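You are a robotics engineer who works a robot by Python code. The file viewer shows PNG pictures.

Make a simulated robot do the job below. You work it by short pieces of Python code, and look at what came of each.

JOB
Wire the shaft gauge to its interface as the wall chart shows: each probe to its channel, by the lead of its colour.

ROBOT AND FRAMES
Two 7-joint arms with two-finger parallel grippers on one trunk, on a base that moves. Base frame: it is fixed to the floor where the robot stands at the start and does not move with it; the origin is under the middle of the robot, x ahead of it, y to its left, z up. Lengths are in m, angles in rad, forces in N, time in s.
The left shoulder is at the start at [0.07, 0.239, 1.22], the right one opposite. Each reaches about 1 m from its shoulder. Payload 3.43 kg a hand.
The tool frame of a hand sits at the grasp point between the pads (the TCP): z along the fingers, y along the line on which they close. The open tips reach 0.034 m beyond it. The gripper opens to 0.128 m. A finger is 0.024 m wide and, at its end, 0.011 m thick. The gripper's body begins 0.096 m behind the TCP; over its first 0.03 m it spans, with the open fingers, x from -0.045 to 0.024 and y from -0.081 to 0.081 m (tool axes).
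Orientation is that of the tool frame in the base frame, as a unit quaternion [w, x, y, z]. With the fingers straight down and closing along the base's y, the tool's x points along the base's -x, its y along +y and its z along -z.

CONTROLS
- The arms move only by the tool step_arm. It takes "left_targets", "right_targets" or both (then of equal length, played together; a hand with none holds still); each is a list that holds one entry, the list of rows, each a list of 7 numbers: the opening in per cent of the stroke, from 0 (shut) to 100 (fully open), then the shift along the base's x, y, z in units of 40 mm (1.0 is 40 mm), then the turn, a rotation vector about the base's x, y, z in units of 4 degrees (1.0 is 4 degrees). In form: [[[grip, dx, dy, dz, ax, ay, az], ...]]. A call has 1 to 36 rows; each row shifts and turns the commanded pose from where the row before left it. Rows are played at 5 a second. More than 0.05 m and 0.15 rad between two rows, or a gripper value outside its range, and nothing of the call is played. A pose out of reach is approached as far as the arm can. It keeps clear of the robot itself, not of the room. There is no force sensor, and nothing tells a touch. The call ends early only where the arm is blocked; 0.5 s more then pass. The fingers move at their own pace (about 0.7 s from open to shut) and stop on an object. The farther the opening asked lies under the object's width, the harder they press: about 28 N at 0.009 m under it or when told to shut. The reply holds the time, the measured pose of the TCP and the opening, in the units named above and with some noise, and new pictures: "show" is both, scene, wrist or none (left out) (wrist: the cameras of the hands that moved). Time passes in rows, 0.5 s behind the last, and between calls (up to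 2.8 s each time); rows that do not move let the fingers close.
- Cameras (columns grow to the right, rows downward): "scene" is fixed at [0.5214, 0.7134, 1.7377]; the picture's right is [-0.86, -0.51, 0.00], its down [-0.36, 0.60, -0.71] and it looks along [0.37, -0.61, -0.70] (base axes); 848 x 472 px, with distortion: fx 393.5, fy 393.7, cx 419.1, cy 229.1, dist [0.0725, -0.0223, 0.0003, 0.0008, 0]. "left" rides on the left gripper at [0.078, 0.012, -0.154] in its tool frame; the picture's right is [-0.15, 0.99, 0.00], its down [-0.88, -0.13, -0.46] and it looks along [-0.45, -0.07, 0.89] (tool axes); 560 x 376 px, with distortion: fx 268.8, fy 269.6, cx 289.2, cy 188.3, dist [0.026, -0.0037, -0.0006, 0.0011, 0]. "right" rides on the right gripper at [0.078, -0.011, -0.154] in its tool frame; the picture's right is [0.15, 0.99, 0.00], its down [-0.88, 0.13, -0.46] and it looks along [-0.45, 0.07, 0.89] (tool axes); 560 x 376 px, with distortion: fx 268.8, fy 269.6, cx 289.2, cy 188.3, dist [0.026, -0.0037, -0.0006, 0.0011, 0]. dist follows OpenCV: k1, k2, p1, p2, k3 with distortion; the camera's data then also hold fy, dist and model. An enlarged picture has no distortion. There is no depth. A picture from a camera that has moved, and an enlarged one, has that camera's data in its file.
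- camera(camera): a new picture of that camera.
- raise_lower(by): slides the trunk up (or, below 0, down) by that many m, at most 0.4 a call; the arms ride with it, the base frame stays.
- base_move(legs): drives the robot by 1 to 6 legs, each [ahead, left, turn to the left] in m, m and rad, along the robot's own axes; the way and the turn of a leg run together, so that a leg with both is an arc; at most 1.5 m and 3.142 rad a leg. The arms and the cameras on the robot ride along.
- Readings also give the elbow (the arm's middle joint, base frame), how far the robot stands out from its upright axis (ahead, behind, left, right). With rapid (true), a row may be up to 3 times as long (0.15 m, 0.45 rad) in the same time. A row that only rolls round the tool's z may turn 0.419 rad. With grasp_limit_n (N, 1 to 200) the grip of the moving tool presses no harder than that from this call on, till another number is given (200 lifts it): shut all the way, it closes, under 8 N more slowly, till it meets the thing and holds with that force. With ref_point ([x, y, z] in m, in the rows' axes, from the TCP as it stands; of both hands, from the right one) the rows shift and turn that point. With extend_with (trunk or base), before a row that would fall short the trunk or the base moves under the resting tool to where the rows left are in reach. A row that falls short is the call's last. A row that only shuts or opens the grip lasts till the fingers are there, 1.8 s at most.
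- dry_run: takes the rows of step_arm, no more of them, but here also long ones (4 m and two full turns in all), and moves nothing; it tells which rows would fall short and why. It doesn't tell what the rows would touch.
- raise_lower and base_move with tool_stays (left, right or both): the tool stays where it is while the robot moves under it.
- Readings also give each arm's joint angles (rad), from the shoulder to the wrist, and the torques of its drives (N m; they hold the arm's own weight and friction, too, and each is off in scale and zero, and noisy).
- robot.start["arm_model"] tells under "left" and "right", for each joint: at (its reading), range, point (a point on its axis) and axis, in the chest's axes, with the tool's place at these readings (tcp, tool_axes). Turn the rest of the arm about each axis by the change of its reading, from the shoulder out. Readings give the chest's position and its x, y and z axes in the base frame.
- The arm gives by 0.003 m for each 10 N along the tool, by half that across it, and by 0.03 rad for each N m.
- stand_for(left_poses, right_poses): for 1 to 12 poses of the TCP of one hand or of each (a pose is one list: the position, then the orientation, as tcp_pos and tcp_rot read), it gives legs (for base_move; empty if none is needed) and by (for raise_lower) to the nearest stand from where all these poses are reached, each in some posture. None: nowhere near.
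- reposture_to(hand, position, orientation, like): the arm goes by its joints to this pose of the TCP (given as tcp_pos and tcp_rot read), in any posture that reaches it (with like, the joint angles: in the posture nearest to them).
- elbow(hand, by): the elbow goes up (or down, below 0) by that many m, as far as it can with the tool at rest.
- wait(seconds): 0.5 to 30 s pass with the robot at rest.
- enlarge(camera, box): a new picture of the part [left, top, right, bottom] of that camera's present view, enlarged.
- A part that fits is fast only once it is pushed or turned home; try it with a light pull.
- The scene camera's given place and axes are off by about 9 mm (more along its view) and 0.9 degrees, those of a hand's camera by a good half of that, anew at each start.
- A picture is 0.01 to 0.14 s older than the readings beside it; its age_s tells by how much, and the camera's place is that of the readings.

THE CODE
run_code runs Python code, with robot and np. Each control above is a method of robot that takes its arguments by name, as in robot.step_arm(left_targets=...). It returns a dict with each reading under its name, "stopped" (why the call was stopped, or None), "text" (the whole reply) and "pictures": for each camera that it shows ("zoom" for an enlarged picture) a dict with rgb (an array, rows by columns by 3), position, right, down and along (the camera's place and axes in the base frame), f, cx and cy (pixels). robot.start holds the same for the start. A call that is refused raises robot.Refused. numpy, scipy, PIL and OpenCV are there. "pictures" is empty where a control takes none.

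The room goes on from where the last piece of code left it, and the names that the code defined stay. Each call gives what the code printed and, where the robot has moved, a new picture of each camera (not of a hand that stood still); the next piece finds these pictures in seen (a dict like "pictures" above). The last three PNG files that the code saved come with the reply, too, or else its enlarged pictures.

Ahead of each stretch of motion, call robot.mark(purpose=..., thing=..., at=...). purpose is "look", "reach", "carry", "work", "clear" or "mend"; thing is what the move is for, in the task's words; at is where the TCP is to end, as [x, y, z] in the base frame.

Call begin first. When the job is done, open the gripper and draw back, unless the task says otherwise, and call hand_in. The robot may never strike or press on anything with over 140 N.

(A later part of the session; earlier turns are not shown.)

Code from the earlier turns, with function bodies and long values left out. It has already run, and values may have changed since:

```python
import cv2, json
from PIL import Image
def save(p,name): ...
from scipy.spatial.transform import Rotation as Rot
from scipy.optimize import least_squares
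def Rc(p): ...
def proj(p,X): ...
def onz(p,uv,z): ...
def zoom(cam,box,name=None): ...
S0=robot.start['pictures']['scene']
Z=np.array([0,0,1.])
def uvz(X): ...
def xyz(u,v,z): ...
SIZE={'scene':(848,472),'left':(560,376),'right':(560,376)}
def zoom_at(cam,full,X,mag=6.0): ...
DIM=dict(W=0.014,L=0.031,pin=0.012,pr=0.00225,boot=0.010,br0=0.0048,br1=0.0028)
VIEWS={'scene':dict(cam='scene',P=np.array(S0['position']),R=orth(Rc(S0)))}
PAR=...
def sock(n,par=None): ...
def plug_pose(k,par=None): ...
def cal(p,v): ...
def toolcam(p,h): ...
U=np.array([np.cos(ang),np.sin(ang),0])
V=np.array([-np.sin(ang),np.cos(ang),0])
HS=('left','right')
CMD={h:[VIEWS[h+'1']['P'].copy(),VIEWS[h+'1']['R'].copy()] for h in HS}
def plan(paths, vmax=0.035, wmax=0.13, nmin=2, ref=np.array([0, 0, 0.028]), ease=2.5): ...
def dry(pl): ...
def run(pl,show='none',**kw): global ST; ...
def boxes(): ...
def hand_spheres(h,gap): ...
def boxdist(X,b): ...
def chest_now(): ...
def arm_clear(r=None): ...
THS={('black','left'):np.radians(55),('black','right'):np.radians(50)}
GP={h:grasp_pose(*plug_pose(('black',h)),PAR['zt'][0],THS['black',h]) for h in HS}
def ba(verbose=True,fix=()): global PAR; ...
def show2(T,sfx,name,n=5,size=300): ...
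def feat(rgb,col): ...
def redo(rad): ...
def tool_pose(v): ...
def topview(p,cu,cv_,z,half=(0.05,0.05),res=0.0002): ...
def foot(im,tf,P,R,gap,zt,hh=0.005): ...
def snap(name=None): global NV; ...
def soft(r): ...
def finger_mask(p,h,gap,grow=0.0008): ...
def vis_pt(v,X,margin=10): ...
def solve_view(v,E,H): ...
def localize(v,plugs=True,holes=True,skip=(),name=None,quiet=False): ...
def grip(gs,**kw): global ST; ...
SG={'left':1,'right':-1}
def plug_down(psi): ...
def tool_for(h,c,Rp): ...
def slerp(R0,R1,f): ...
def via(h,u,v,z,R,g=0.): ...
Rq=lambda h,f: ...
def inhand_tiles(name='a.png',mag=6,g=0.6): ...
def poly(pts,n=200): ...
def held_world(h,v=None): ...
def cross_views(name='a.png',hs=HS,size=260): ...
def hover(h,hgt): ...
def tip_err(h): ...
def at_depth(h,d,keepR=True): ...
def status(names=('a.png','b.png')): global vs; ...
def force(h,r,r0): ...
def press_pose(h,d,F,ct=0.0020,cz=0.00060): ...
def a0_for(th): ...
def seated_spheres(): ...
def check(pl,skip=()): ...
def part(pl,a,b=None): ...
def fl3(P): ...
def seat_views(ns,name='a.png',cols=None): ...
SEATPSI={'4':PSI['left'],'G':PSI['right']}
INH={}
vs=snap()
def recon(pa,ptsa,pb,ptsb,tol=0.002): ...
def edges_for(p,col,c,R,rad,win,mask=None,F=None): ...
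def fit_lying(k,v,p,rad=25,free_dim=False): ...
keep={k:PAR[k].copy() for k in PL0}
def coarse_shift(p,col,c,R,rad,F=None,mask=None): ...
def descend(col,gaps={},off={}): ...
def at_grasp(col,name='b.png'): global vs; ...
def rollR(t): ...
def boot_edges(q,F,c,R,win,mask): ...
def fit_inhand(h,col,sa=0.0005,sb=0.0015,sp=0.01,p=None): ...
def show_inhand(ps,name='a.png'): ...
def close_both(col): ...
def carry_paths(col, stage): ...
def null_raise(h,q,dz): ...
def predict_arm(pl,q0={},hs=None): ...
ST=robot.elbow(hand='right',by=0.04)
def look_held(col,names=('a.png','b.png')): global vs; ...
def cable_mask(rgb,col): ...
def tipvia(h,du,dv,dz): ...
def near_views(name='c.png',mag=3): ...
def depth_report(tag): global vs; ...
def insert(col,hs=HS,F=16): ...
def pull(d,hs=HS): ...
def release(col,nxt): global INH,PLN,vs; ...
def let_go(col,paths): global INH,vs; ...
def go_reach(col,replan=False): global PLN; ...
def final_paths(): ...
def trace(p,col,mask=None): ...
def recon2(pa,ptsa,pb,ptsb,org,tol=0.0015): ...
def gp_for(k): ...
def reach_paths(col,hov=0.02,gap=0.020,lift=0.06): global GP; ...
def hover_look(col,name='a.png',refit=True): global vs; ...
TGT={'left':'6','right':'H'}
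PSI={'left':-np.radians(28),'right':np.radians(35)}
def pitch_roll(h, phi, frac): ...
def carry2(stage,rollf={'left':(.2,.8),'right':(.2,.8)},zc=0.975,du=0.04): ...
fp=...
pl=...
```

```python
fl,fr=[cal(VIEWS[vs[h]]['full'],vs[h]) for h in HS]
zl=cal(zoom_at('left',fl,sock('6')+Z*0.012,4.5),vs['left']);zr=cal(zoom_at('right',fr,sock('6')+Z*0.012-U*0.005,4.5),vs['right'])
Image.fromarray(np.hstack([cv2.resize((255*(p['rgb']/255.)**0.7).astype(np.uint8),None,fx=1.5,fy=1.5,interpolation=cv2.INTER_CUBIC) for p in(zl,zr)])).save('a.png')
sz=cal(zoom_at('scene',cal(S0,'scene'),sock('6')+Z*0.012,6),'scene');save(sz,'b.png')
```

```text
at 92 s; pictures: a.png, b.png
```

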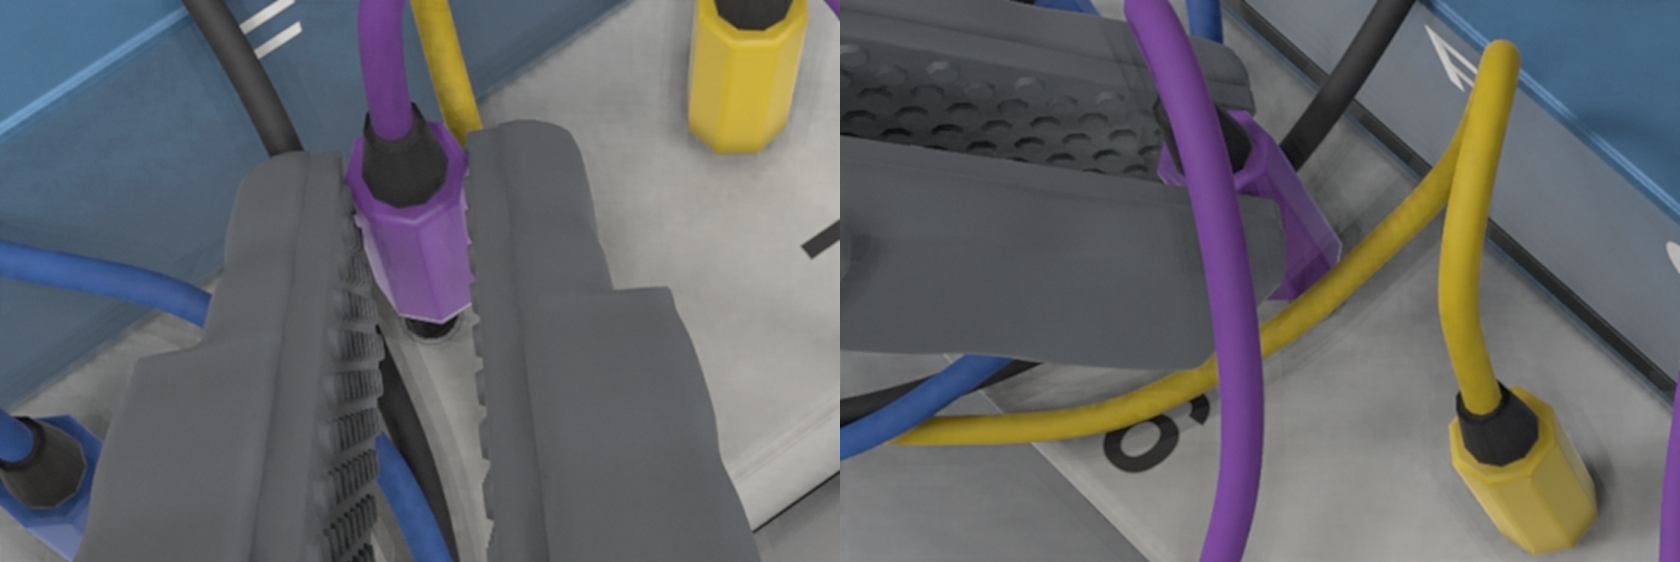

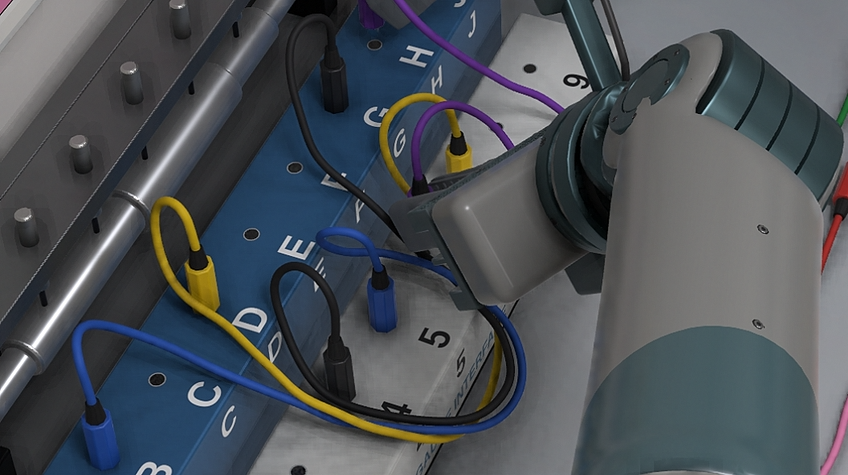

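```python
s15=lambda L,dx=0:[((x-dx)/1.5,y/1.5) for x,y in L]
o=sock('6')
bl=s15([(205,0),(245,70),(285,150),(335,255),(375,345),(410,440),(440,540)]);br=s15([(1395,0),(1345,75),(1295,150),(1210,250),(1110,325),(1010,368),(930,392),(845,412)],840)
print('black');recon2(zl,poly(bl,11),zr,br,o)
yl=s15([(428,0),(440,60),(463,125),(490,220),(510,330),(515,450)]);yr=s15([(1485,110),(1440,190),(1380,250),(1290,322),(1200,378),(1100,415),(1000,430),(900,432)],840)
print('yellow');recon2(zl,poly(yl,9),zr,yr,o)
for uv in s15([(378,350),(400,410)]): print([(uvz(onz(zl,uv,o[2]+d)-o)*1000).round(1).tolist() for d in(.003,.006,.009)])
```

```text
black
   [136.6667   0.    ] []
   [156.5317  33.9989] [[26.0, 4.0, 33.0]]
   [174.7347  68.8948] [[21.0, 5.0, 29.0]]
   [192.0572 104.2514] [[16.0, 6.0, 25.0]]
   [209.0816 139.7454] [[11.0, 6.0, 21.0]]
   [225.8336 175.3715] [[5.0, 7.0, 17.0]]
   [242.0544 211.2466] [[-0.0, 8.0, 13.0]]
   [257.0238 247.6506] [[-6.0, 9.0, 10.0]]
   [270.4283 284.6725] [[-12.0, 11.0, 7.0]]
   [282.4596 322.1725] [[-18.0, 13.0, 4.0]]
   [293.3333 360.    ] [[-24.0, 15.0, 3.0]]
yellow
   [285.3333   0.    ] [[20.0, -17.0, 30.0]]
   [292.6325  37.7201] [[16.0, -15.0, 25.0]]
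   [305.3121  73.9475] [[11.0, -13.0, 22.0]]
   [317.2711 110.4506] [[5.0, -12.0, 19.0]]
   [326.8944 147.644 ] [[-0.0, -10.0, 15.0]]
   [334.7045 185.2725] [[-5.0, -8.0, 12.0]]
   [340.3883 223.2436] [[-10.0, -5.0, 8.0]]
   [343.4349 261.504 ] [[-15.0, -2.0, 5.0]]
   [343.3333 300.    ] [[-20.0, 2.0, 1.0]]
[[-1.0, 8.0, 3.0], [-2.0, 8.2, 6.0], [-3.1, 8.5, 9.0]]
[[-8.7, 10.0, 3.0], [-9.7, 10.3, 6.0], [-10.6, 10.5, 9.0]]
at 92 s; pictures: none, as the robot has not moved
```

```python
d=insert('purple',F=18)
if all(9.3<x<11.2 for x in d.values()): d2=pull(d)
SEATPSI.update({TGT[h]:PSI[h] for h in HS});seat_views(list(TGT.values()));near_views()
```

```text
left rows 7 err mm [-2.   1.1  9.5] mrad [ -4.9 -24.9   1.8] gap 0.0111 elbow [0.659 0.336 1.19 ] q [1.511, 0.342, -1.799, 1.634, -2.367, 0.871, 1.161]
right rows 7 err mm [-0.2  0.2  9.4] mrad [ 16.6 -20.4   3.1] gap 0.0116 elbow [ 0.611 -0.502  1.224] q [1.607, 0.674, -1.929, 1.552, -2.089, 0.396, 0.688]
pressed left give [-1.1  0.5  9.8] tip [  0.1    0.1  -10.31] tilt [-8.  9.] nH 4 Fz 13.3
pressed right give [ 0.1 -0.2  9.8] tip [  0.99   0.55 -10.22] tilt [-9. -6.] nH 4 Fz 11.2
left rows 4 err mm [-0.2  0.2 -3. ] mrad [3.2 0.4 5. ] gap 0.0111 elbow [0.658 0.34  1.184] q [1.501, 0.354, -1.787, 1.665, -2.412, 0.888, 1.194]
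right rows 4 err mm [ 0.3  0.8 -3.2] mrad [-2.1  3.4  4.9] gap 0.0116 elbow [ 0.607 -0.508  1.215] q [1.592, 0.691, -1.902, 1.576, -2.131, 0.401, 0.71]
pulled  left give [ 0.1 -0.2 -2.3] tip [  0.18   0.05 -10.27] tilt [ 6. -2.] nH 4 Fz -0.9
pulled  right give [ 1.2  0.4 -2.1] tip [  0.93   0.5  -10.05] tilt [1. 4.] nH 4 Fz -1.3
at 94 s; pictures: scene, right, left, a.png, c.png
```

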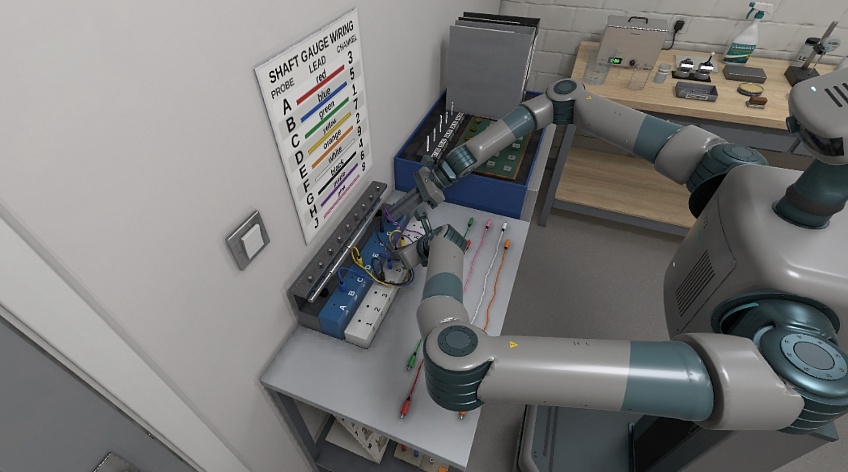

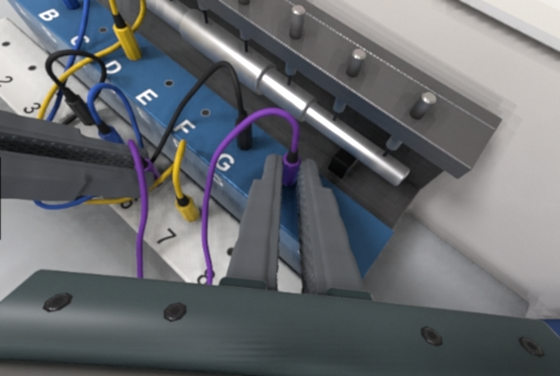

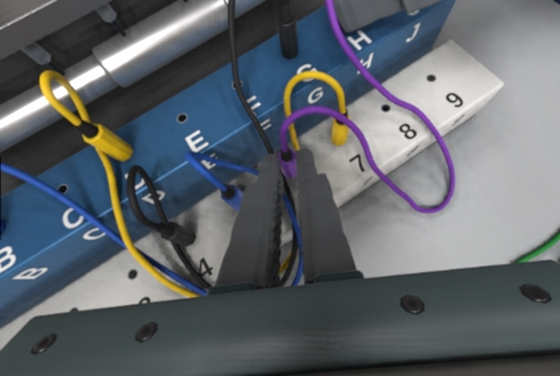

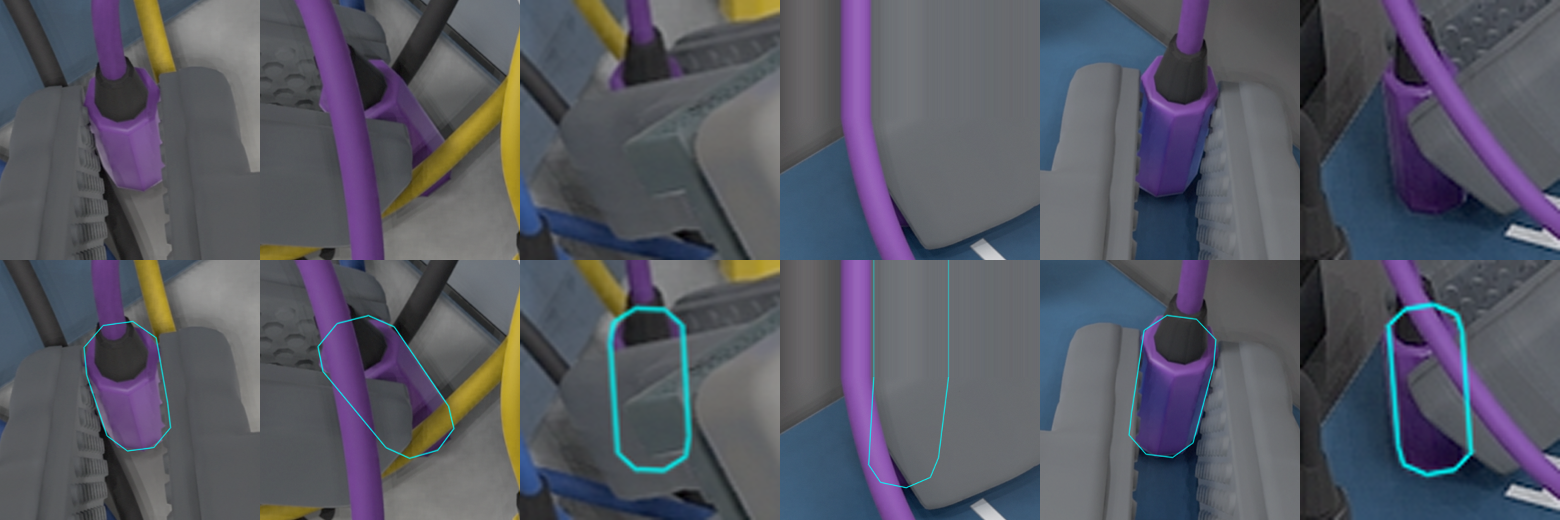

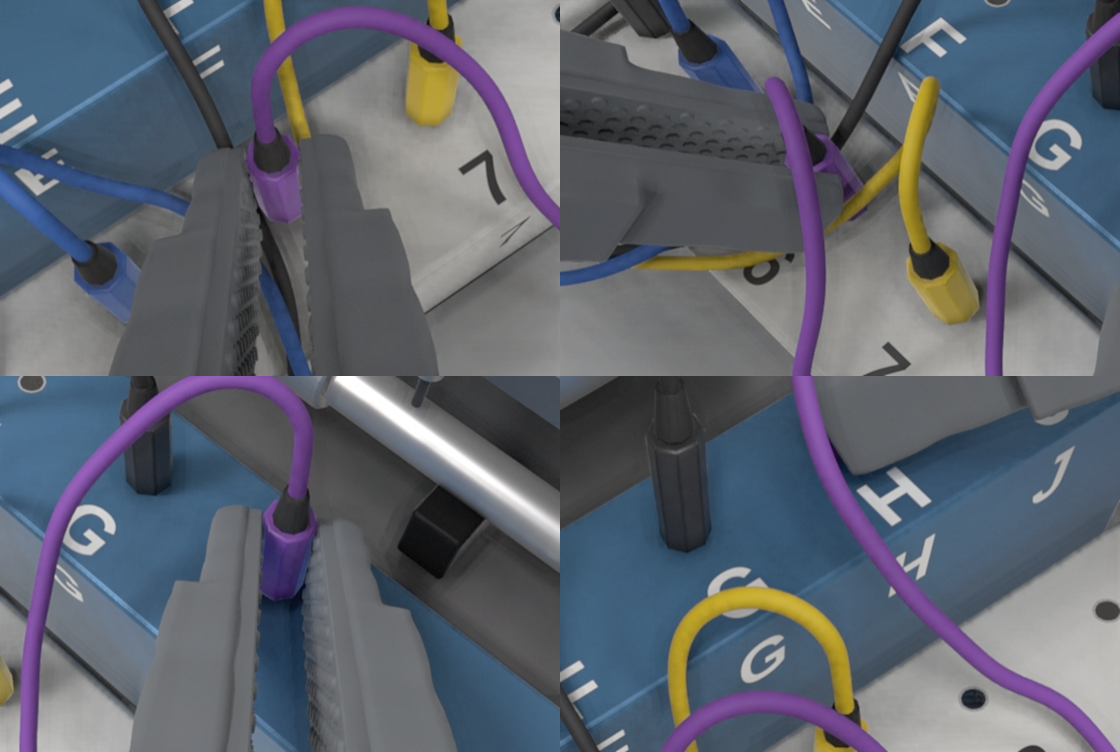

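```python
ps_={h:fit_inhand(h,'purple',sa=0.0008,sb=0.001,sp=0.05) for h in HS};show_inhand(ps_)
for h in HS: print(h,tip_err(h))
def fit_seated(n,col,views,name=None):
    # views: list of view names; fits centre offset, tilt and roll of a seated plug
    S=np.array([DIM['L'],DIM['W'],DIM['W']]);R0=plug_down(SEATPSI.get(n,0));c0=sock(n)+Z*DIM['L']/2;T=[]
    for v in views:
        cam=VIEWS[v]['cam'];f=cal(VIEWS[v]['full'] if cam!='scene' else S0,v);uv=proj(f,c0)[0]
        if not(5<uv[0]<SIZE[cam][0]-5 and 5<uv[1]<SIZE[cam][1]-5) or (c0-f['position'])@f['along']<0.03: continue
        p=zoom_at(cam,f,c0,6);T.append((v,cal(p,v),feat(p['rgb'],col),finger_mask(p,cam,ST[cam+'_finger_gap'],0.001) if cam!='scene' else None))
    def pose(x):
        Rr=Rot.from_rotvec(x[3]*U+x[4]*V).as_matrix();return sock(n)+xyz(*x[:3])+Rr@Z*DIM['L']/2,Rr@R0@rollR(x[5])
    best=None
    for r0 in(0,.39):
        x=np.r_[0,0,0,0,0,r0]
        for win in(8,4,3):
            E=[(v,q,edges_for(q,col,*pose(x),0,win if v!='scene' else 3,m,F)) for v,q,F,m in T];E=[e for e in E if e[2] is not None]
            if not E: print(n,'not seen');return
            def f(x,raw=False):
                c,R=pose(x);out=[]
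                for v,q,(um,nn,xy,ff) in E:
                    cc=(c+(um*S)@R.T-q['position'])@Rc(q);out.append(((cc[:,:2]/cc[:,2:]-xy)*nn).sum(1)*cc[:,2])
                e=np.concatenate(out)
                return e if raw else np.r_[soft(e/0.00015)*.5,x[:2]/0.0002,x[2]/0.003,x[3:5]/0.04,(x[5]-r0)/.3]
            s=least_squares(f,x,x_scale=[1e-3]*3+[.01,.01,.1]);x=s.x
        sc=np.mean(np.minimum(np.abs(f(x,True)),.0004))
        if best is None or sc<best[0]: best=(sc,x,[(e[0],len(e[2][0])) for e in E],np.sqrt(np.linalg.inv(s.jac.T@s.jac)[2,2]))
    sc,x,used,sd=best
    print(n,col,'gap under body %.2f +- %.2f mm'%(x[2]*1000,sd*1000),'off',(x[:2]*1000).round(2),'tilt deg',np.degrees(x[3:5]).round(1),'res',round(sc*1000,2),used)
    return x
for n,c in(('H','purple'),('6','purple'),('7','yellow'),('D','yellow')): fit_seated(n,c,[vs['left'],vs['right'],'scene'])
```

```text
left in-hand d(a,s,k) mm [ 0.05 -0.02 -0.01] pitch/yaw mrad [ 2. -3.] roll 18 boot -0.11 res 0.073 56 c [ 0.9 -0.2 37.9]
right in-hand d(a,s,k) mm [ 0.39 -0.1   0.07] pitch/yaw mrad [-30.  -7.] roll -17 boot -0.16 res 0.086 61 c [ 1.  -0.1 37. ]
left (array([  0.277 ,   0.0909, -10.3212]), array([ 9.5919, -0.4769]))
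right (array([  0.1399,   0.2536, -10.434 ]), array([-27.3241,  -7.5312]))
H purple gap under body 0.14 +- 0.15 mm off [0.1  0.14] tilt deg [-0.3  1.3] res 0.11 [('right39', 29), ('scene', 21)]
6 purple gap under body -0.45 +- 0.13 mm off [0.17 0.09] tilt deg [-0.1 -0.3] res 0.1 [('left39', 32), ('right39', 62)]
7 yellow gap under body -0.38 +- 0.11 mm off [ 0.08 -0.18] tilt deg [-0.1  0.5] res 0.1 [('left39', 92), ('right39', 101), ('scene', 23)]
D yellow gap under body -0.15 +- 0.06 mm off [-0.02  0.03] tilt deg [0.6 0.5] res 0.09 [('left39', 161), ('right39', 131), ('scene', 28)]
at 94 s; pictures: a.png
```

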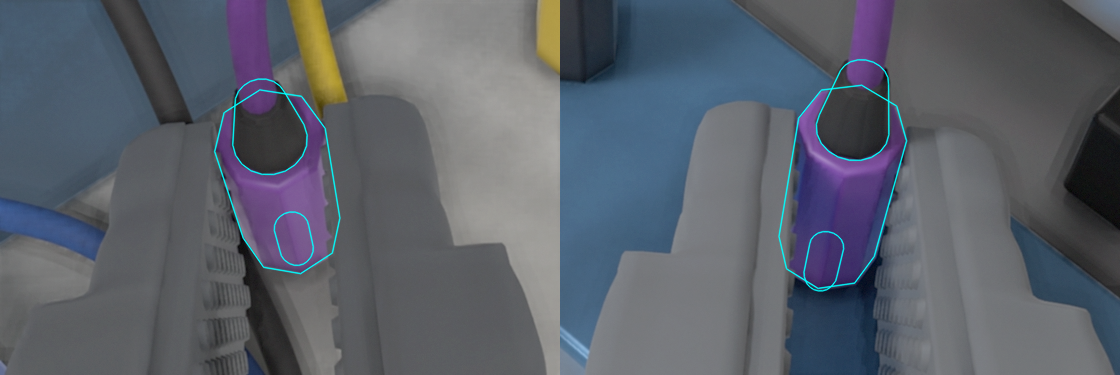

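```python
THS['white','left']=np.radians(50);THS['white','right']=np.radians(50)
paths,t=release('purple','white');let_go('purple',paths)
for n,c in(('H','purple'),('6','purple')): fit_seated(n,c,[vs['left'],vs['right'],'scene'])
def tri_views(X,name='c.png',mag=2.5):
    fl,fr=[cal(VIEWS[vs[h]]['full'],vs[h]) for h in HS]
    z={'left':cal(zoom_at('left',fl,X,mag),vs['left']),'right':cal(zoom_at('right',fr,X,mag),vs['right']),'scene':cal(zoom_at('scene',cal(S0,'scene'),X,6),'scene')}
    ims=[(255*(p['rgb']/255.)**0.7).astype(np.uint8) for p in z.values()];H=max(i.shape[0] for i in ims)
    Image.fromarray(np.hstack([np.pad(i,((0,H-i.shape[0]),(0,0),(0,0))) for i in ims])).save(name);return z
z8=tri_views(sock('8')+Z*0.015+U*0.015+V*0.02,mag=2)
```

```text
{'l white': (np.float64(10.0), 'row', 0, 'pt', 1), 'r blue': (np.float64(7.6), 'row', 0, 'pt', 25), 'hands': (39, 'row', 20)}
 seated plugs {'l5': (14, 1, 5), 'rG': (24, 0, 3)}
left pred q [ 1.79  0.2  -2.23  1.89 -1.54  1.62  0.01] elbow [0.669 0.282 1.289] min margin 0.33 cab 0.357
right pred q [ 1.91  0.37 -2.45  2.02 -1.6   1.46 -0.03] elbow [ 0.649 -0.394  1.33 ] min margin 0.11 cab 0.093
every row is in reach
{'left': 0.0202, 'right': 0.0196} None
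left rows 4 err mm [-1.6  1.8 -1.4] mrad [-0.4 -2.   6.2] gap 0.0202 elbow [0.647 0.378 1.216] q [1.562, 0.445, -1.775, 1.852, -2.356, 0.979, 1.182]
right rows 4 err mm [-0.7  0.5 -0.3] mrad [-1.  -9.7  1.1] gap 0.0196 elbow [ 0.574 -0.548  1.245] q [1.649, 0.817, -1.897, 1.761, -2.129, 0.496, 0.691]
H purple gap under body 0.08 +- 0.13 mm off [0.05 0.11] tilt deg [-0.5  1.3] res 0.08 [('right40', 95), ('scene', 25)]
6 purple gap under body -0.29 +- 0.13 mm off [ 0.03 -0.13] tilt deg [-0.8 -0.2] res 0.12 [('left40', 86), ('right40', 61), ('scene', 24)]
at 96 s; pictures: scene, right, left, a.png, b.png, c.png
```

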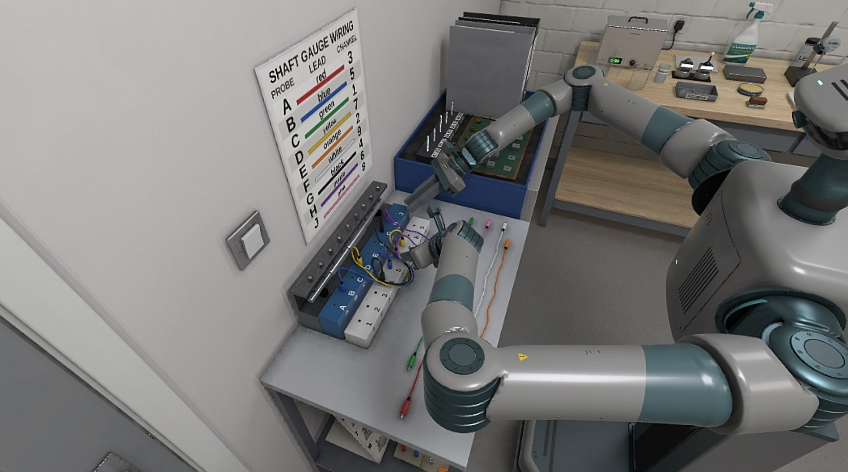

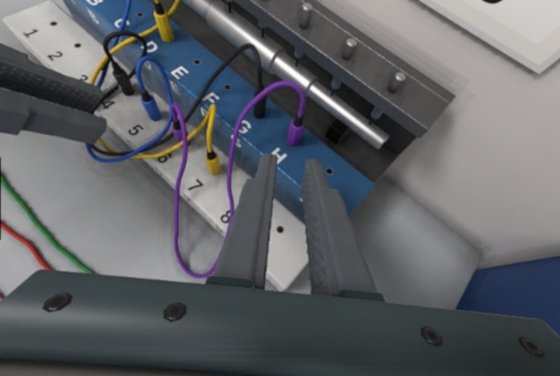

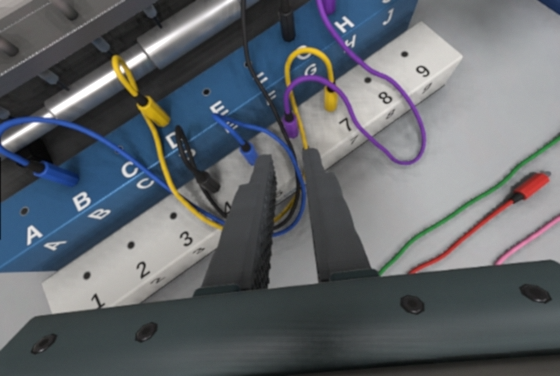

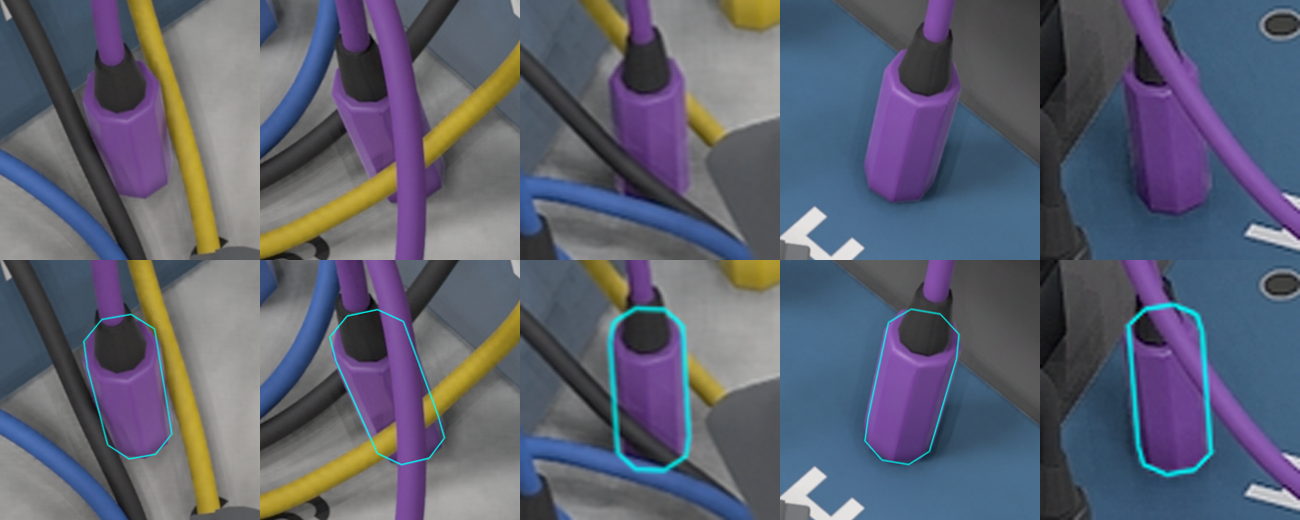

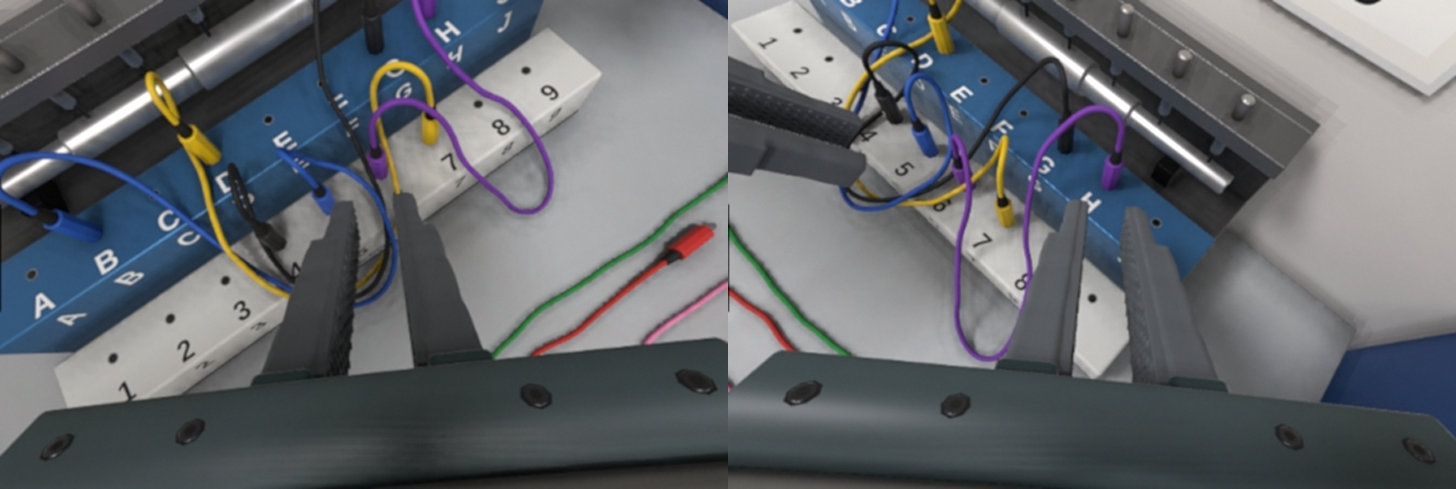

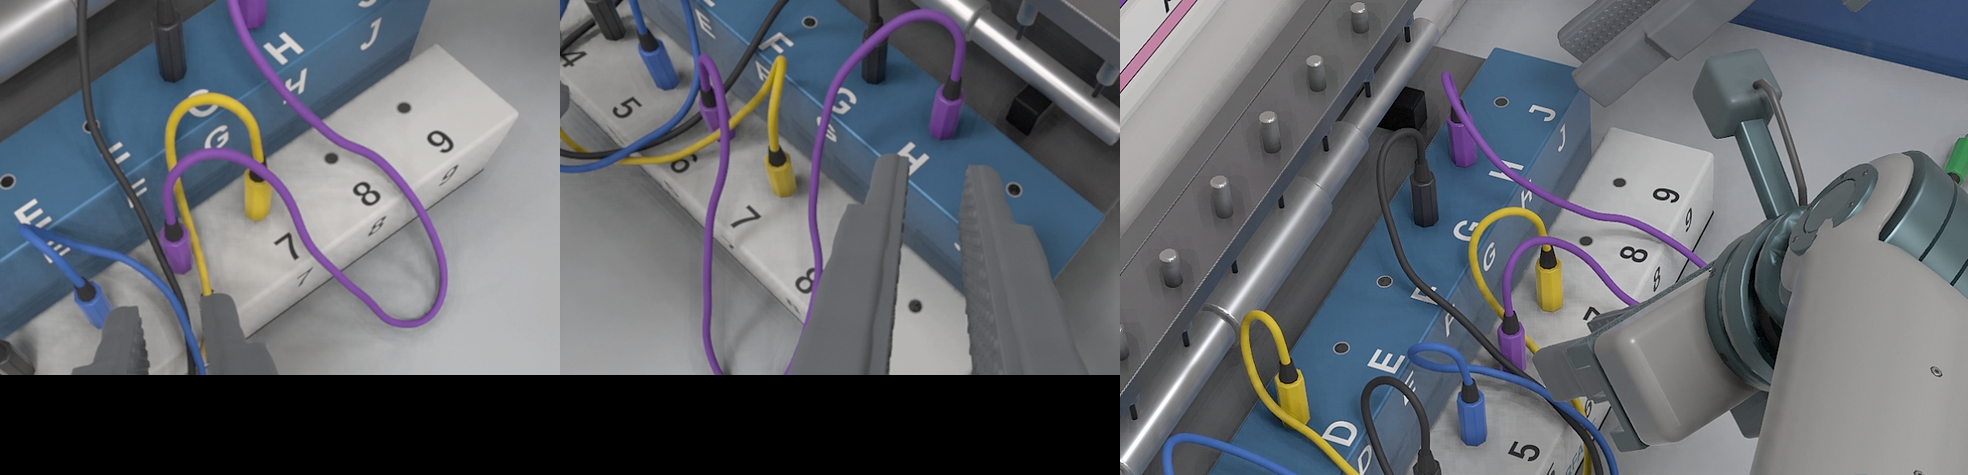

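```python
print('purple H leg rel. 8');recon2(z8['left'],[(238,20),(262,70),(300,110),(335,138),(370,155),(405,190),(432,240),(440,290),(410,322)],z8['right'],[(398,50),(375,17),(330,28),(285,72),(262,130),(255,200),(257,260),(250,310),(228,370)],sock('8'))
print('purple 6 leg rel. 8');recon2(z8['left'],[(215,155),(270,180),(300,225),(335,275),(380,315)],z8['right'],[(148,60),(160,100),(163,160),(152,230),(148,300),(152,350),(165,375)],sock('8'))
print('black rel. F');recon2(z8['left'],[(83,10),(84,60),(88,105),(105,150),(130,190)],z8['scene'],[(300,150),(288,132),(265,145),(259,185),(272,240),(295,277),(340,315),(385,360),(420,400)],sock('F'))
go_reach('white');hover_look('white')
```

```text
purple H leg rel. 8
   (238, 20) [[33.0, 33.0, 75.0]]
   (262, 70) [[20.0, 31.0, 60.0]]
   (300, 110) [[5.0, 22.0, 45.0]]
   (335, 138) [[-8.0, 11.0, 31.0]]
   (370, 155) [[-20.0, -1.0, 21.0]]
   (405, 190) [[-37.0, -12.0, 4.0]]
   (432, 240) [[-59.0, -19.0, -20.0]]
   (440, 290) []
   (410, 322) []
purple 6 leg rel. 8
   (215, 155) [[-3.0, 71.0, 66.0]]
   (270, 180) [[-17.0, 55.0, 51.0]]
   (300, 225) [[-31.0, 49.0, 30.0]]
   (335, 275) [[-51.0, 41.0, 4.0]]
   (380, 315) [[-73.0, 25.0, -25.0]]
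black rel. F
   (83, 10) [[5.0, -14.0, 47.0]]
   (84, 60) [[-1.0, -6.0, 33.0]]
   (88, 105) [[-10.0, 1.0, 22.0]]
   (105, 150) [[-24.0, 5.0, 10.0]]
   (130, 190) [[-38.0, 5.0, -1.0]]
left rows 18 err mm [ 0.7  0.2 -0. ] mrad [-0.4 -6.6  0.2] gap 0.0202 elbow [0.669 0.289 1.286] q [1.765, 0.222, -2.201, 1.911, -1.564, 1.656, 0.035]
right rows 18 err mm [-0.1  2.9 -0.1] mrad [4.3 7.5 1.3] gap 0.0196 elbow [ 0.643 -0.427  1.293] q [1.812, 0.463, -2.293, 2.03, -1.669, 1.621, -0.035]
left forearm to cabinet 0.357; right forearm to cabinet 0.154; 
left41 [ 0.3  0.3  0.3  0.1 -0.   0.1] sd [0.2  0.61 0.38 1.54 1.49 1.51] {'pink': 0.22, 'green': 0.36}
  true-cmd [0.3 0.7 0.3] [ 0.9 -6.7  0.5]
('white', 'left') moved mm [-0.65 -0.11] deg 1.7 rms 0.27 n 91 ddim [0.   0.01]
right41 [ 0.1  0.6 -0.2 -0.1  0.2  0.5] sd [0.14 0.3  0.21 1.51 1.39 1.32] {'pink': 0.23, 'green': 0.36, 'orange': 0.19}
  true-cmd [ 0.   2.7 -0.3] [3.9 7.5 1.8]
('white', 'right') moved mm [-0.15 -0.05] deg -1.6 rms 0.27 n 73 ddim [-0.    0.01]
at 101 s; pictures: scene, right, left, a.png
```

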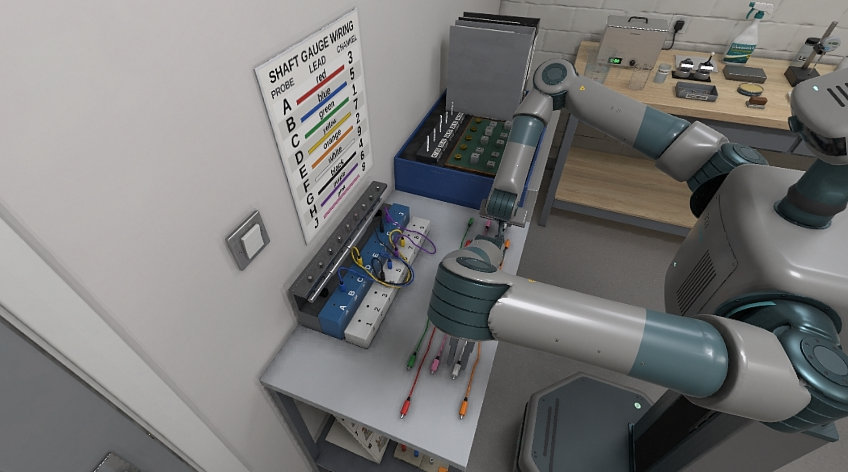

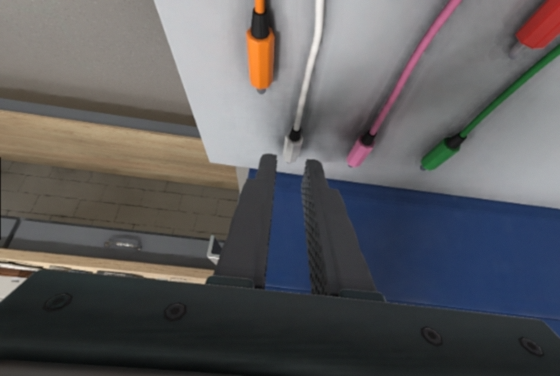

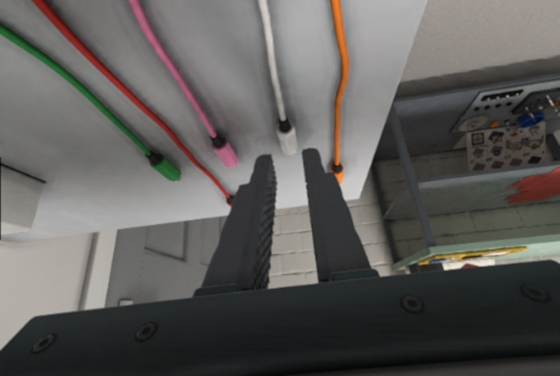

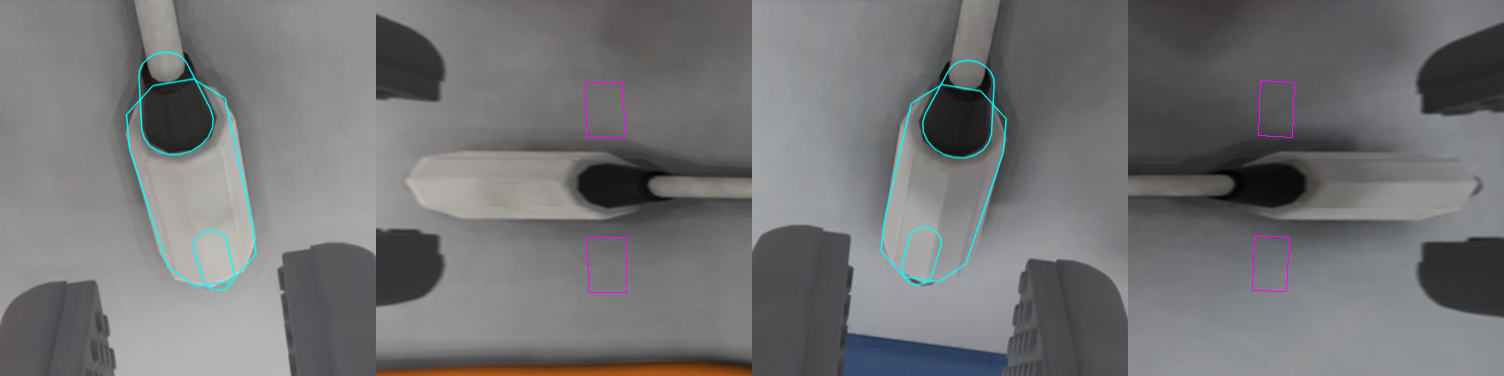

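```python
for h in HS: PAR['white',h][2]=keep['white',h][2]*0.6+PAR['white',h][2]*0.4;GP[h]=gp_for(('white',h))
def at_grasp(col,name='b.png'):
    global vs
    vs=snap();ims=[]
    for h in HS:
        k=(col,h);P,R=localize(vs[h]);c,Rp=plug_pose(k);INH[h]=(R.T@(c-P),R.T@Rp)
        corner=P+0.034*R[:,2]+0.012*R[:,0]
        print('  true-cmd',(uvz(P-CMD[h][0])*1000).round(1),'corner',(Rp.T@(corner-c)*1000).round(1),'in hand',(INH[h][0]*1000).round(1),INH[h][1][:,0])
descend('white',off={'right':-Z*0.0003});at_grasp('white');close_both('white')
TGT={'left':'F','right':'9'};PSI={'left':-np.radians(35),'right':np.radians(38)}
for h in HS: CMD[h]=list(tool_pose(vs[h]))
def carry2(stage,rollf={'left':(.2,.8),'right':(.2,.8)},zc=0.975,fu=(0.0,0.1,0.45)):
    a={h:uvz(CMD[h][0]+CMD[h][1]@INH[h][0]) for h in HS};mid=(a['left']+a['right'])/2;half=(a['left'][1]-a['right'][1])/2;paths={}
    sm=(np.array(stage['left'])+stage['right'])/2;sh=(stage['left'][1]-stage['right'][1])/2
    for h in HS:
        s=SG[h];b=np.array(stage[h],float);Rf=pitch_roll(h,90,1);du=b[0]-a[h][0]
        w1=a[h]+[fu[0]*du,-s*0.012,0.036]
        w2=np.array([a[h][0]+fu[1]*du,mid[1]+0.08*(sm[1]-mid[1])+s*(0.6*half+0.4*sh),zc-0.025])
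        w3=np.array([a[h][0]+fu[2]*du,mid[1]+0.45*(sm[1]-mid[1])+s*(0.15*half+0.85*sh),zc])
        paths[h]=[via(h,*w1,pitch_roll(h,4,rollf[h][0])),via(h,*w2,pitch_roll(h,42,rollf[h][1])),via(h,*w3,pitch_roll(h,84,1)),via(h,*b,Rf)]
    return paths
stage={'left':(0.87,-0.045,0.99),'right':(0.825,-0.205,0.945)}
paths=carry2(stage,fu=(0.03,0.25,0.6),zc=0.98);pl=plan(paths,vmax=0.03);print(len(pl['left']['rows']));check(pl);predict_arm(pl);dry(pl)
pl2=plan({h:paths[h]+[tipvia(h,0,0,.02)] for h in HS},vmax=0.03);check(pl2);predict_arm(pl2)
```

```text
{'l table': (np.float64(2.0), 'row', 4, 'pt', 2), 'r table': (np.float64(2.1), 'row', 4, 'pt', 2), 'hands': (38, 'row', 0)}
 seated plugs {}
left rows 4 err mm [-0.4 -0.2 -1.3] mrad [-2.4  3.3 -2. ] gap 0.0202 elbow [0.668 0.286 1.267] q [1.723, 0.213, -2.215, 1.881, -1.583, 1.639, 0.038]
right rows 4 err mm [ 0.2 -1.5 -0.7] mrad [ 3.7 -3.1  4. ] gap 0.0196 elbow [ 0.646 -0.433  1.265] q [1.735, 0.485, -2.258, 2.011, -1.73, 1.655, -0.016]
left42 [ 0.1  0.2  0.4  0.2 -0.1  0. ] sd [0.4  0.87 0.42 1.55 1.54 1.54] {'green': 0.27}
  true-cmd [-0.2 -0.2 -0.4] corner [-9.3  0.3 -5.1] in hand [ 1.6 -0.3 36.1] [-0.7667  0.0022  0.6421]
right42 [ 0.5  0.3 -0.  -0.1 -0.   0.2] sd [0.13 0.3  0.18 1.51 1.35 1.34] {'pink': 0.23, 'green': 0.26, 'orange': 0.18}
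  true-cmd [-0.1 -1.4  0. ] corner [-7.8  0.1 -4.6] in hand [ 3.1 -0.1 35.4] [-0.7678 -0.0045  0.6407]
{'left': 0.0116, 'right': 0.0117} None
left in-hand d(a,s,k) mm [-0.08 -0.13 -0.09] pitch/yaw mrad [-5. -7.] roll 29 boot -0.07 res 0.052 55 c [ 1.7 -0.1 36.1]
right in-hand d(a,s,k) mm [ 0.18 -0.17  0.34] pitch/yaw mrad [6. 6.] roll 20 boot -0.04 res 0.115 54 c [ 2.7 -0.2 35.3]
21
{'l table': (np.float64(1.6), 'row', 0, 'pt', 3), 'r table': (np.float64(2.1), 'row', 0, 'pt', 3), 'hands': (41, 'row', 0)}
 seated plugs {}
left pred q [ 1.58  0.52 -1.76  2.   -2.46  0.93  1.22] elbow [0.636 0.404 1.221] min margin 0.17 cab 0.353
right pred q [ 1.55  1.05 -1.86  2.16 -2.41  0.61  0.89] elbow [ 0.497 -0.617  1.208] min margin 0.08 cab 0.08
every row is in reach
{'l table': (np.float64(1.6), 'row', 0, 'pt', 3), 'r table': (np.float64(2.1), 'row', 0, 'pt', 3), 'hands': (41, 'row', 0)}
 seated plugs {}
left pred q [ 1.6   0.34 -1.83  1.44 -2.17  0.61  0.88] elbow [0.663 0.333 1.226] min margin 0.17 cab 0.353
right pred q [ 1.65  0.83 -1.99  1.74 -2.07  0.39  0.62] elbow [ 0.567 -0.557  1.233] min margin 0.08 cab 0.078
at 103 s; pictures: scene, right, left, a.png
```

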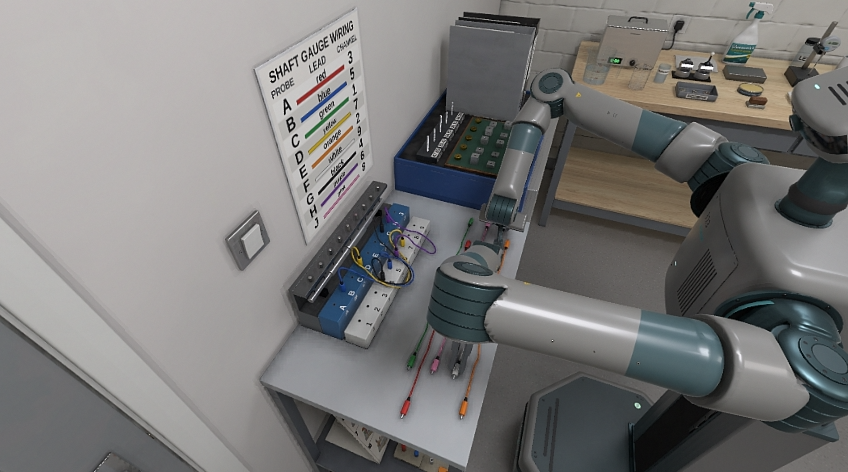

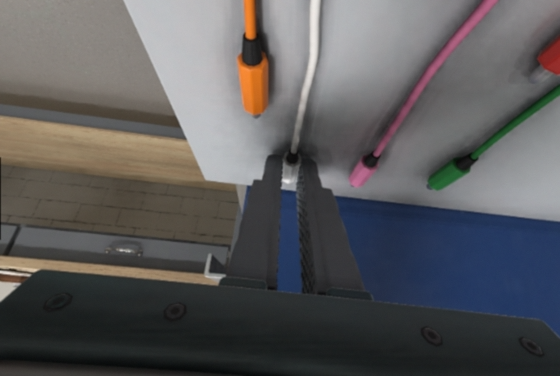

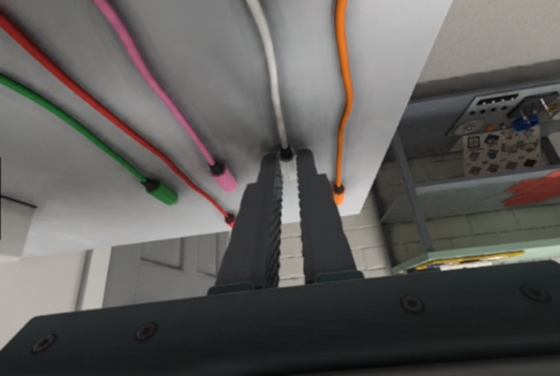

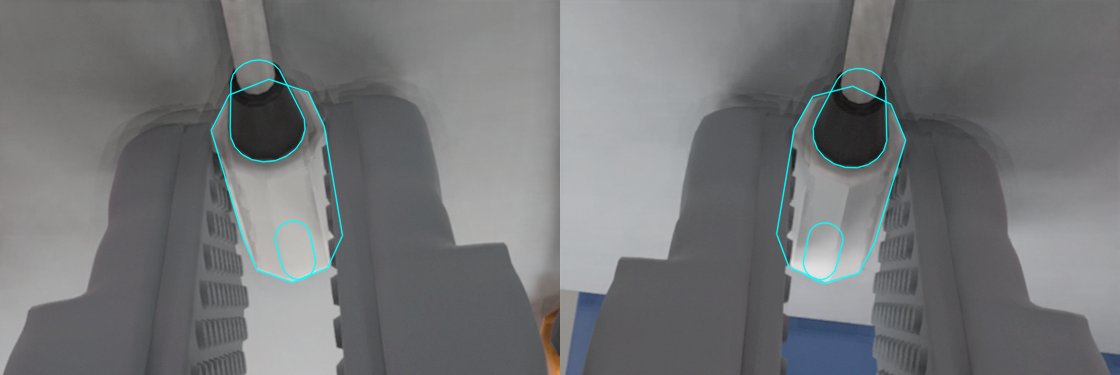

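```python
robot.mark(purpose='carry',thing='white lead',at=fl3(hover('left',.006)[0]))
run(pl);arm_clear();look_held('white');zoom('scene',[330,190,500,340],'b.png')
```

```text
left rows 21 err mm [-0.9 -0.7 -0.6] mrad [ 2.1  2.7 -3.2] gap 0.0116 elbow [0.639 0.405 1.221] q [1.59, 0.518, -1.751, 2.018, -2.45, 0.941, 1.222]
right rows 21 err mm [ 0.5  0.2 -0.9] mrad [-5.5  9.9 -3.2] gap 0.0117 elbow [ 0.495 -0.615  1.207] q [1.557, 1.056, -1.857, 2.173, -2.393, 0.63, 0.883]
left forearm to cabinet 0.44; right forearm to cabinet 0.082; 
left in-hand d(a,s,k) mm [-0.04 -0.02  0.06] pitch/yaw mrad [-5. -0.] roll 31 boot -0.11 res 0.073 42 c [ 1.7 -0.2 36. ]
   left true-cmd [ 0.2 -0.3  0.7] tip [-146.58   17.3    36.14] tilt [-7.  3.] nH 8
right in-hand d(a,s,k) mm [-0.01  0.09 -0.04] pitch/yaw mrad [-1.  3.] roll 17 boot -0.08 res 0.087 33 c [ 2.8 -0.1 35.3]
   right true-cmd [ 0.3 -0.2 -0.6] tip [-125.51   -5.44   24.59] tilt [-9. -4.] nH 3
at 107 s; pictures: scene, right, left, a.png, b.png
```

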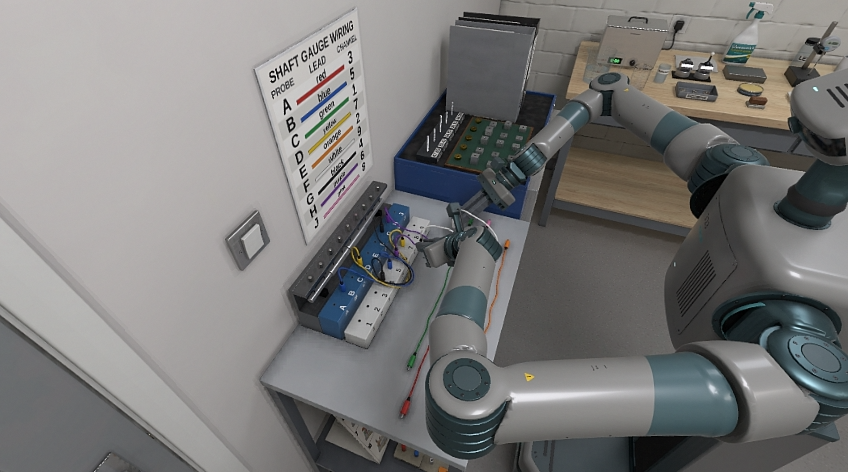

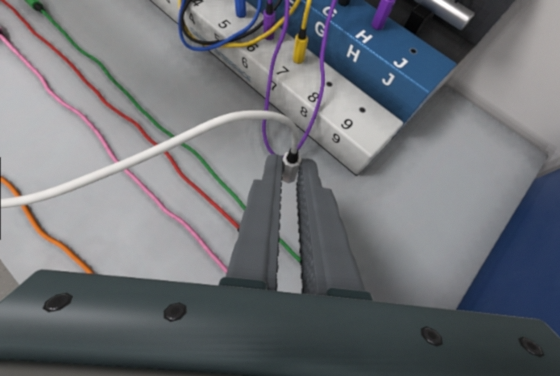

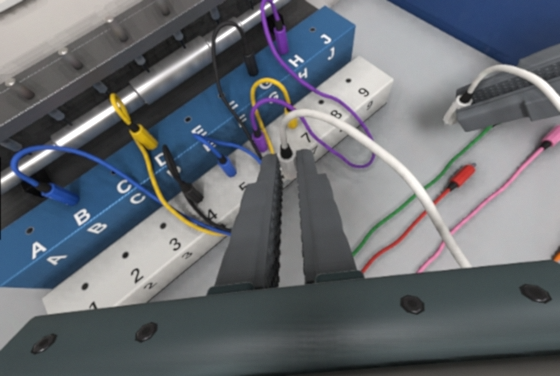

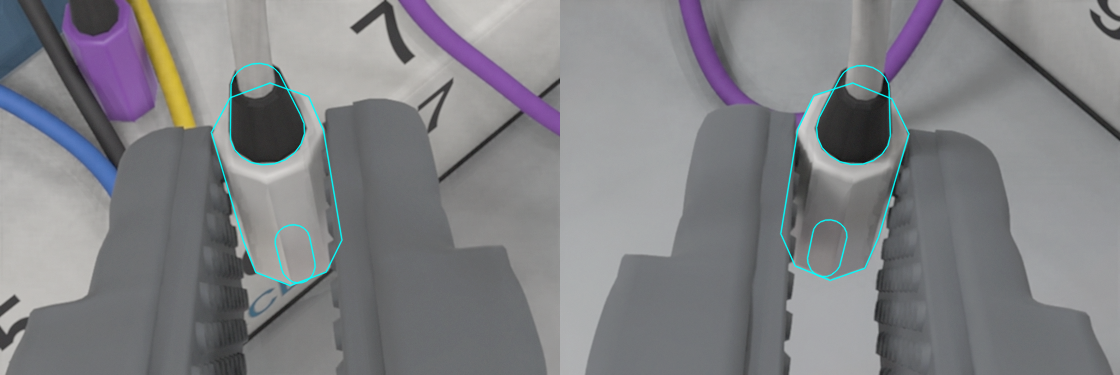

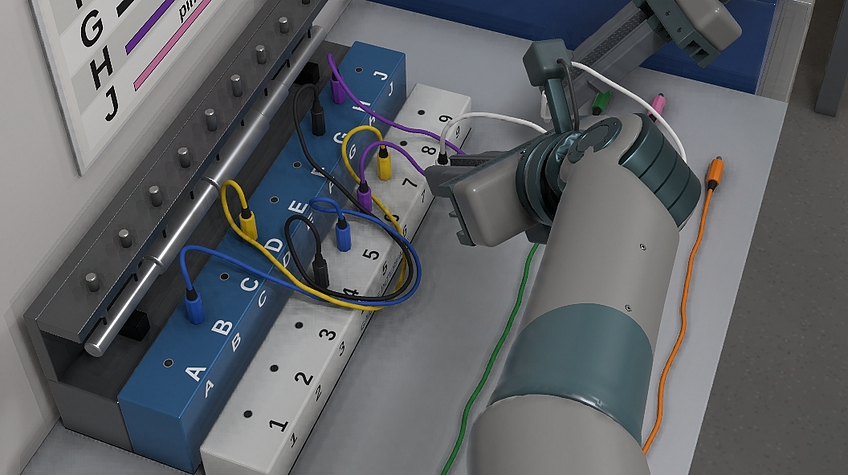

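```python
fl,fr=[cal(VIEWS[vs[h]]['full'],vs[h]) for h in HS];sZ=cal(zoom('scene',[330,190,500,340]),'scene')
print('right leg');recon2(fr,[(280,116),(240,116),(200,130),(150,152),(100,174),(50,194),(3,203)],sZ,[(548,80),(555,60),(575,64),(610,85),(650,110),(675,140),(688,165)],np.zeros(3),.003)
recon2(fl,[(475,78),(500,68),(530,77),(557,100)],fr,[(291,145),(280,116),(240,116),(200,130),(150,152),(100,174),(50,194),(3,203)],np.zeros(3),.003)
print('left leg');recon2(fl,[(290,116),(320,115),(360,135),(400,168),(430,207),(462,260)],sZ,[(443,150),(445,125),(465,115),(505,117),(545,130),(600,155)],np.zeros(3),.003)
for h in HS:
    P,R=CMD[h];print(h,'body corners',[uvz(P+R@[x,y,-.1]).round(3).tolist() for x in(-.024,.024) for y in(-.081,.081)],'wrist',uvz(P-R[:,2]*.236).round(3))
zoom('scene',[420,190,520,290],'a.png');zoom('right',[0,100,200,300],'b.png')
```

```text
right leg
   (280, 116) [[825.0, -191.0, 991.0], [816.0, -198.0, 1006.0]]
   (240, 116) [[798.0, -189.0, 1013.0]]
   (200, 130) [[780.0, -182.0, 1013.0]]
   (150, 152) [[758.0, -175.0, 1010.0]]
   (100, 174) [[737.0, -168.0, 1008.0]]
   (50, 194) [[719.0, -160.0, 1004.0]]
   (3, 203) [[703.0, -148.0, 1000.0]]
   (475, 78) [[827.0, -196.0, 989.0]]
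   (500, 68) [[819.0, -205.0, 997.0], [818.0, -197.0, 1004.0]]
   (530, 77) [[799.0, -190.0, 1013.0]]
   (557, 100) [[779.0, -183.0, 1014.0]]
left leg
   (290, 116) [[873.0, -55.0, 1033.0], [853.0, -42.0, 1065.0]]
   (320, 115) [[892.0, -97.0, 978.0], [849.0, -57.0, 1055.0]]
   (360, 135) [[828.0, -62.0, 1055.0]]
   (400, 168) [[805.0, -62.0, 1055.0]]
   (430, 207) [[786.0, -54.0, 1060.0]]
   (462, 260) [[768.0, -43.0, 1067.0]]
left body corners [[0.817, 0.091, 1.056], [0.724, -0.042, 1.058], [0.843, 0.074, 1.093], [0.75, -0.059, 1.095]] wrist [0.698 0.077 1.162]
right body corners [[0.68, -0.216, 1.012], [0.78, -0.344, 1.011], [0.705, -0.197, 1.049], [0.805, -0.325, 1.048]] wrist [ 0.661 -0.335  1.118]
at 107 s; pictures: a.png, b.png
```

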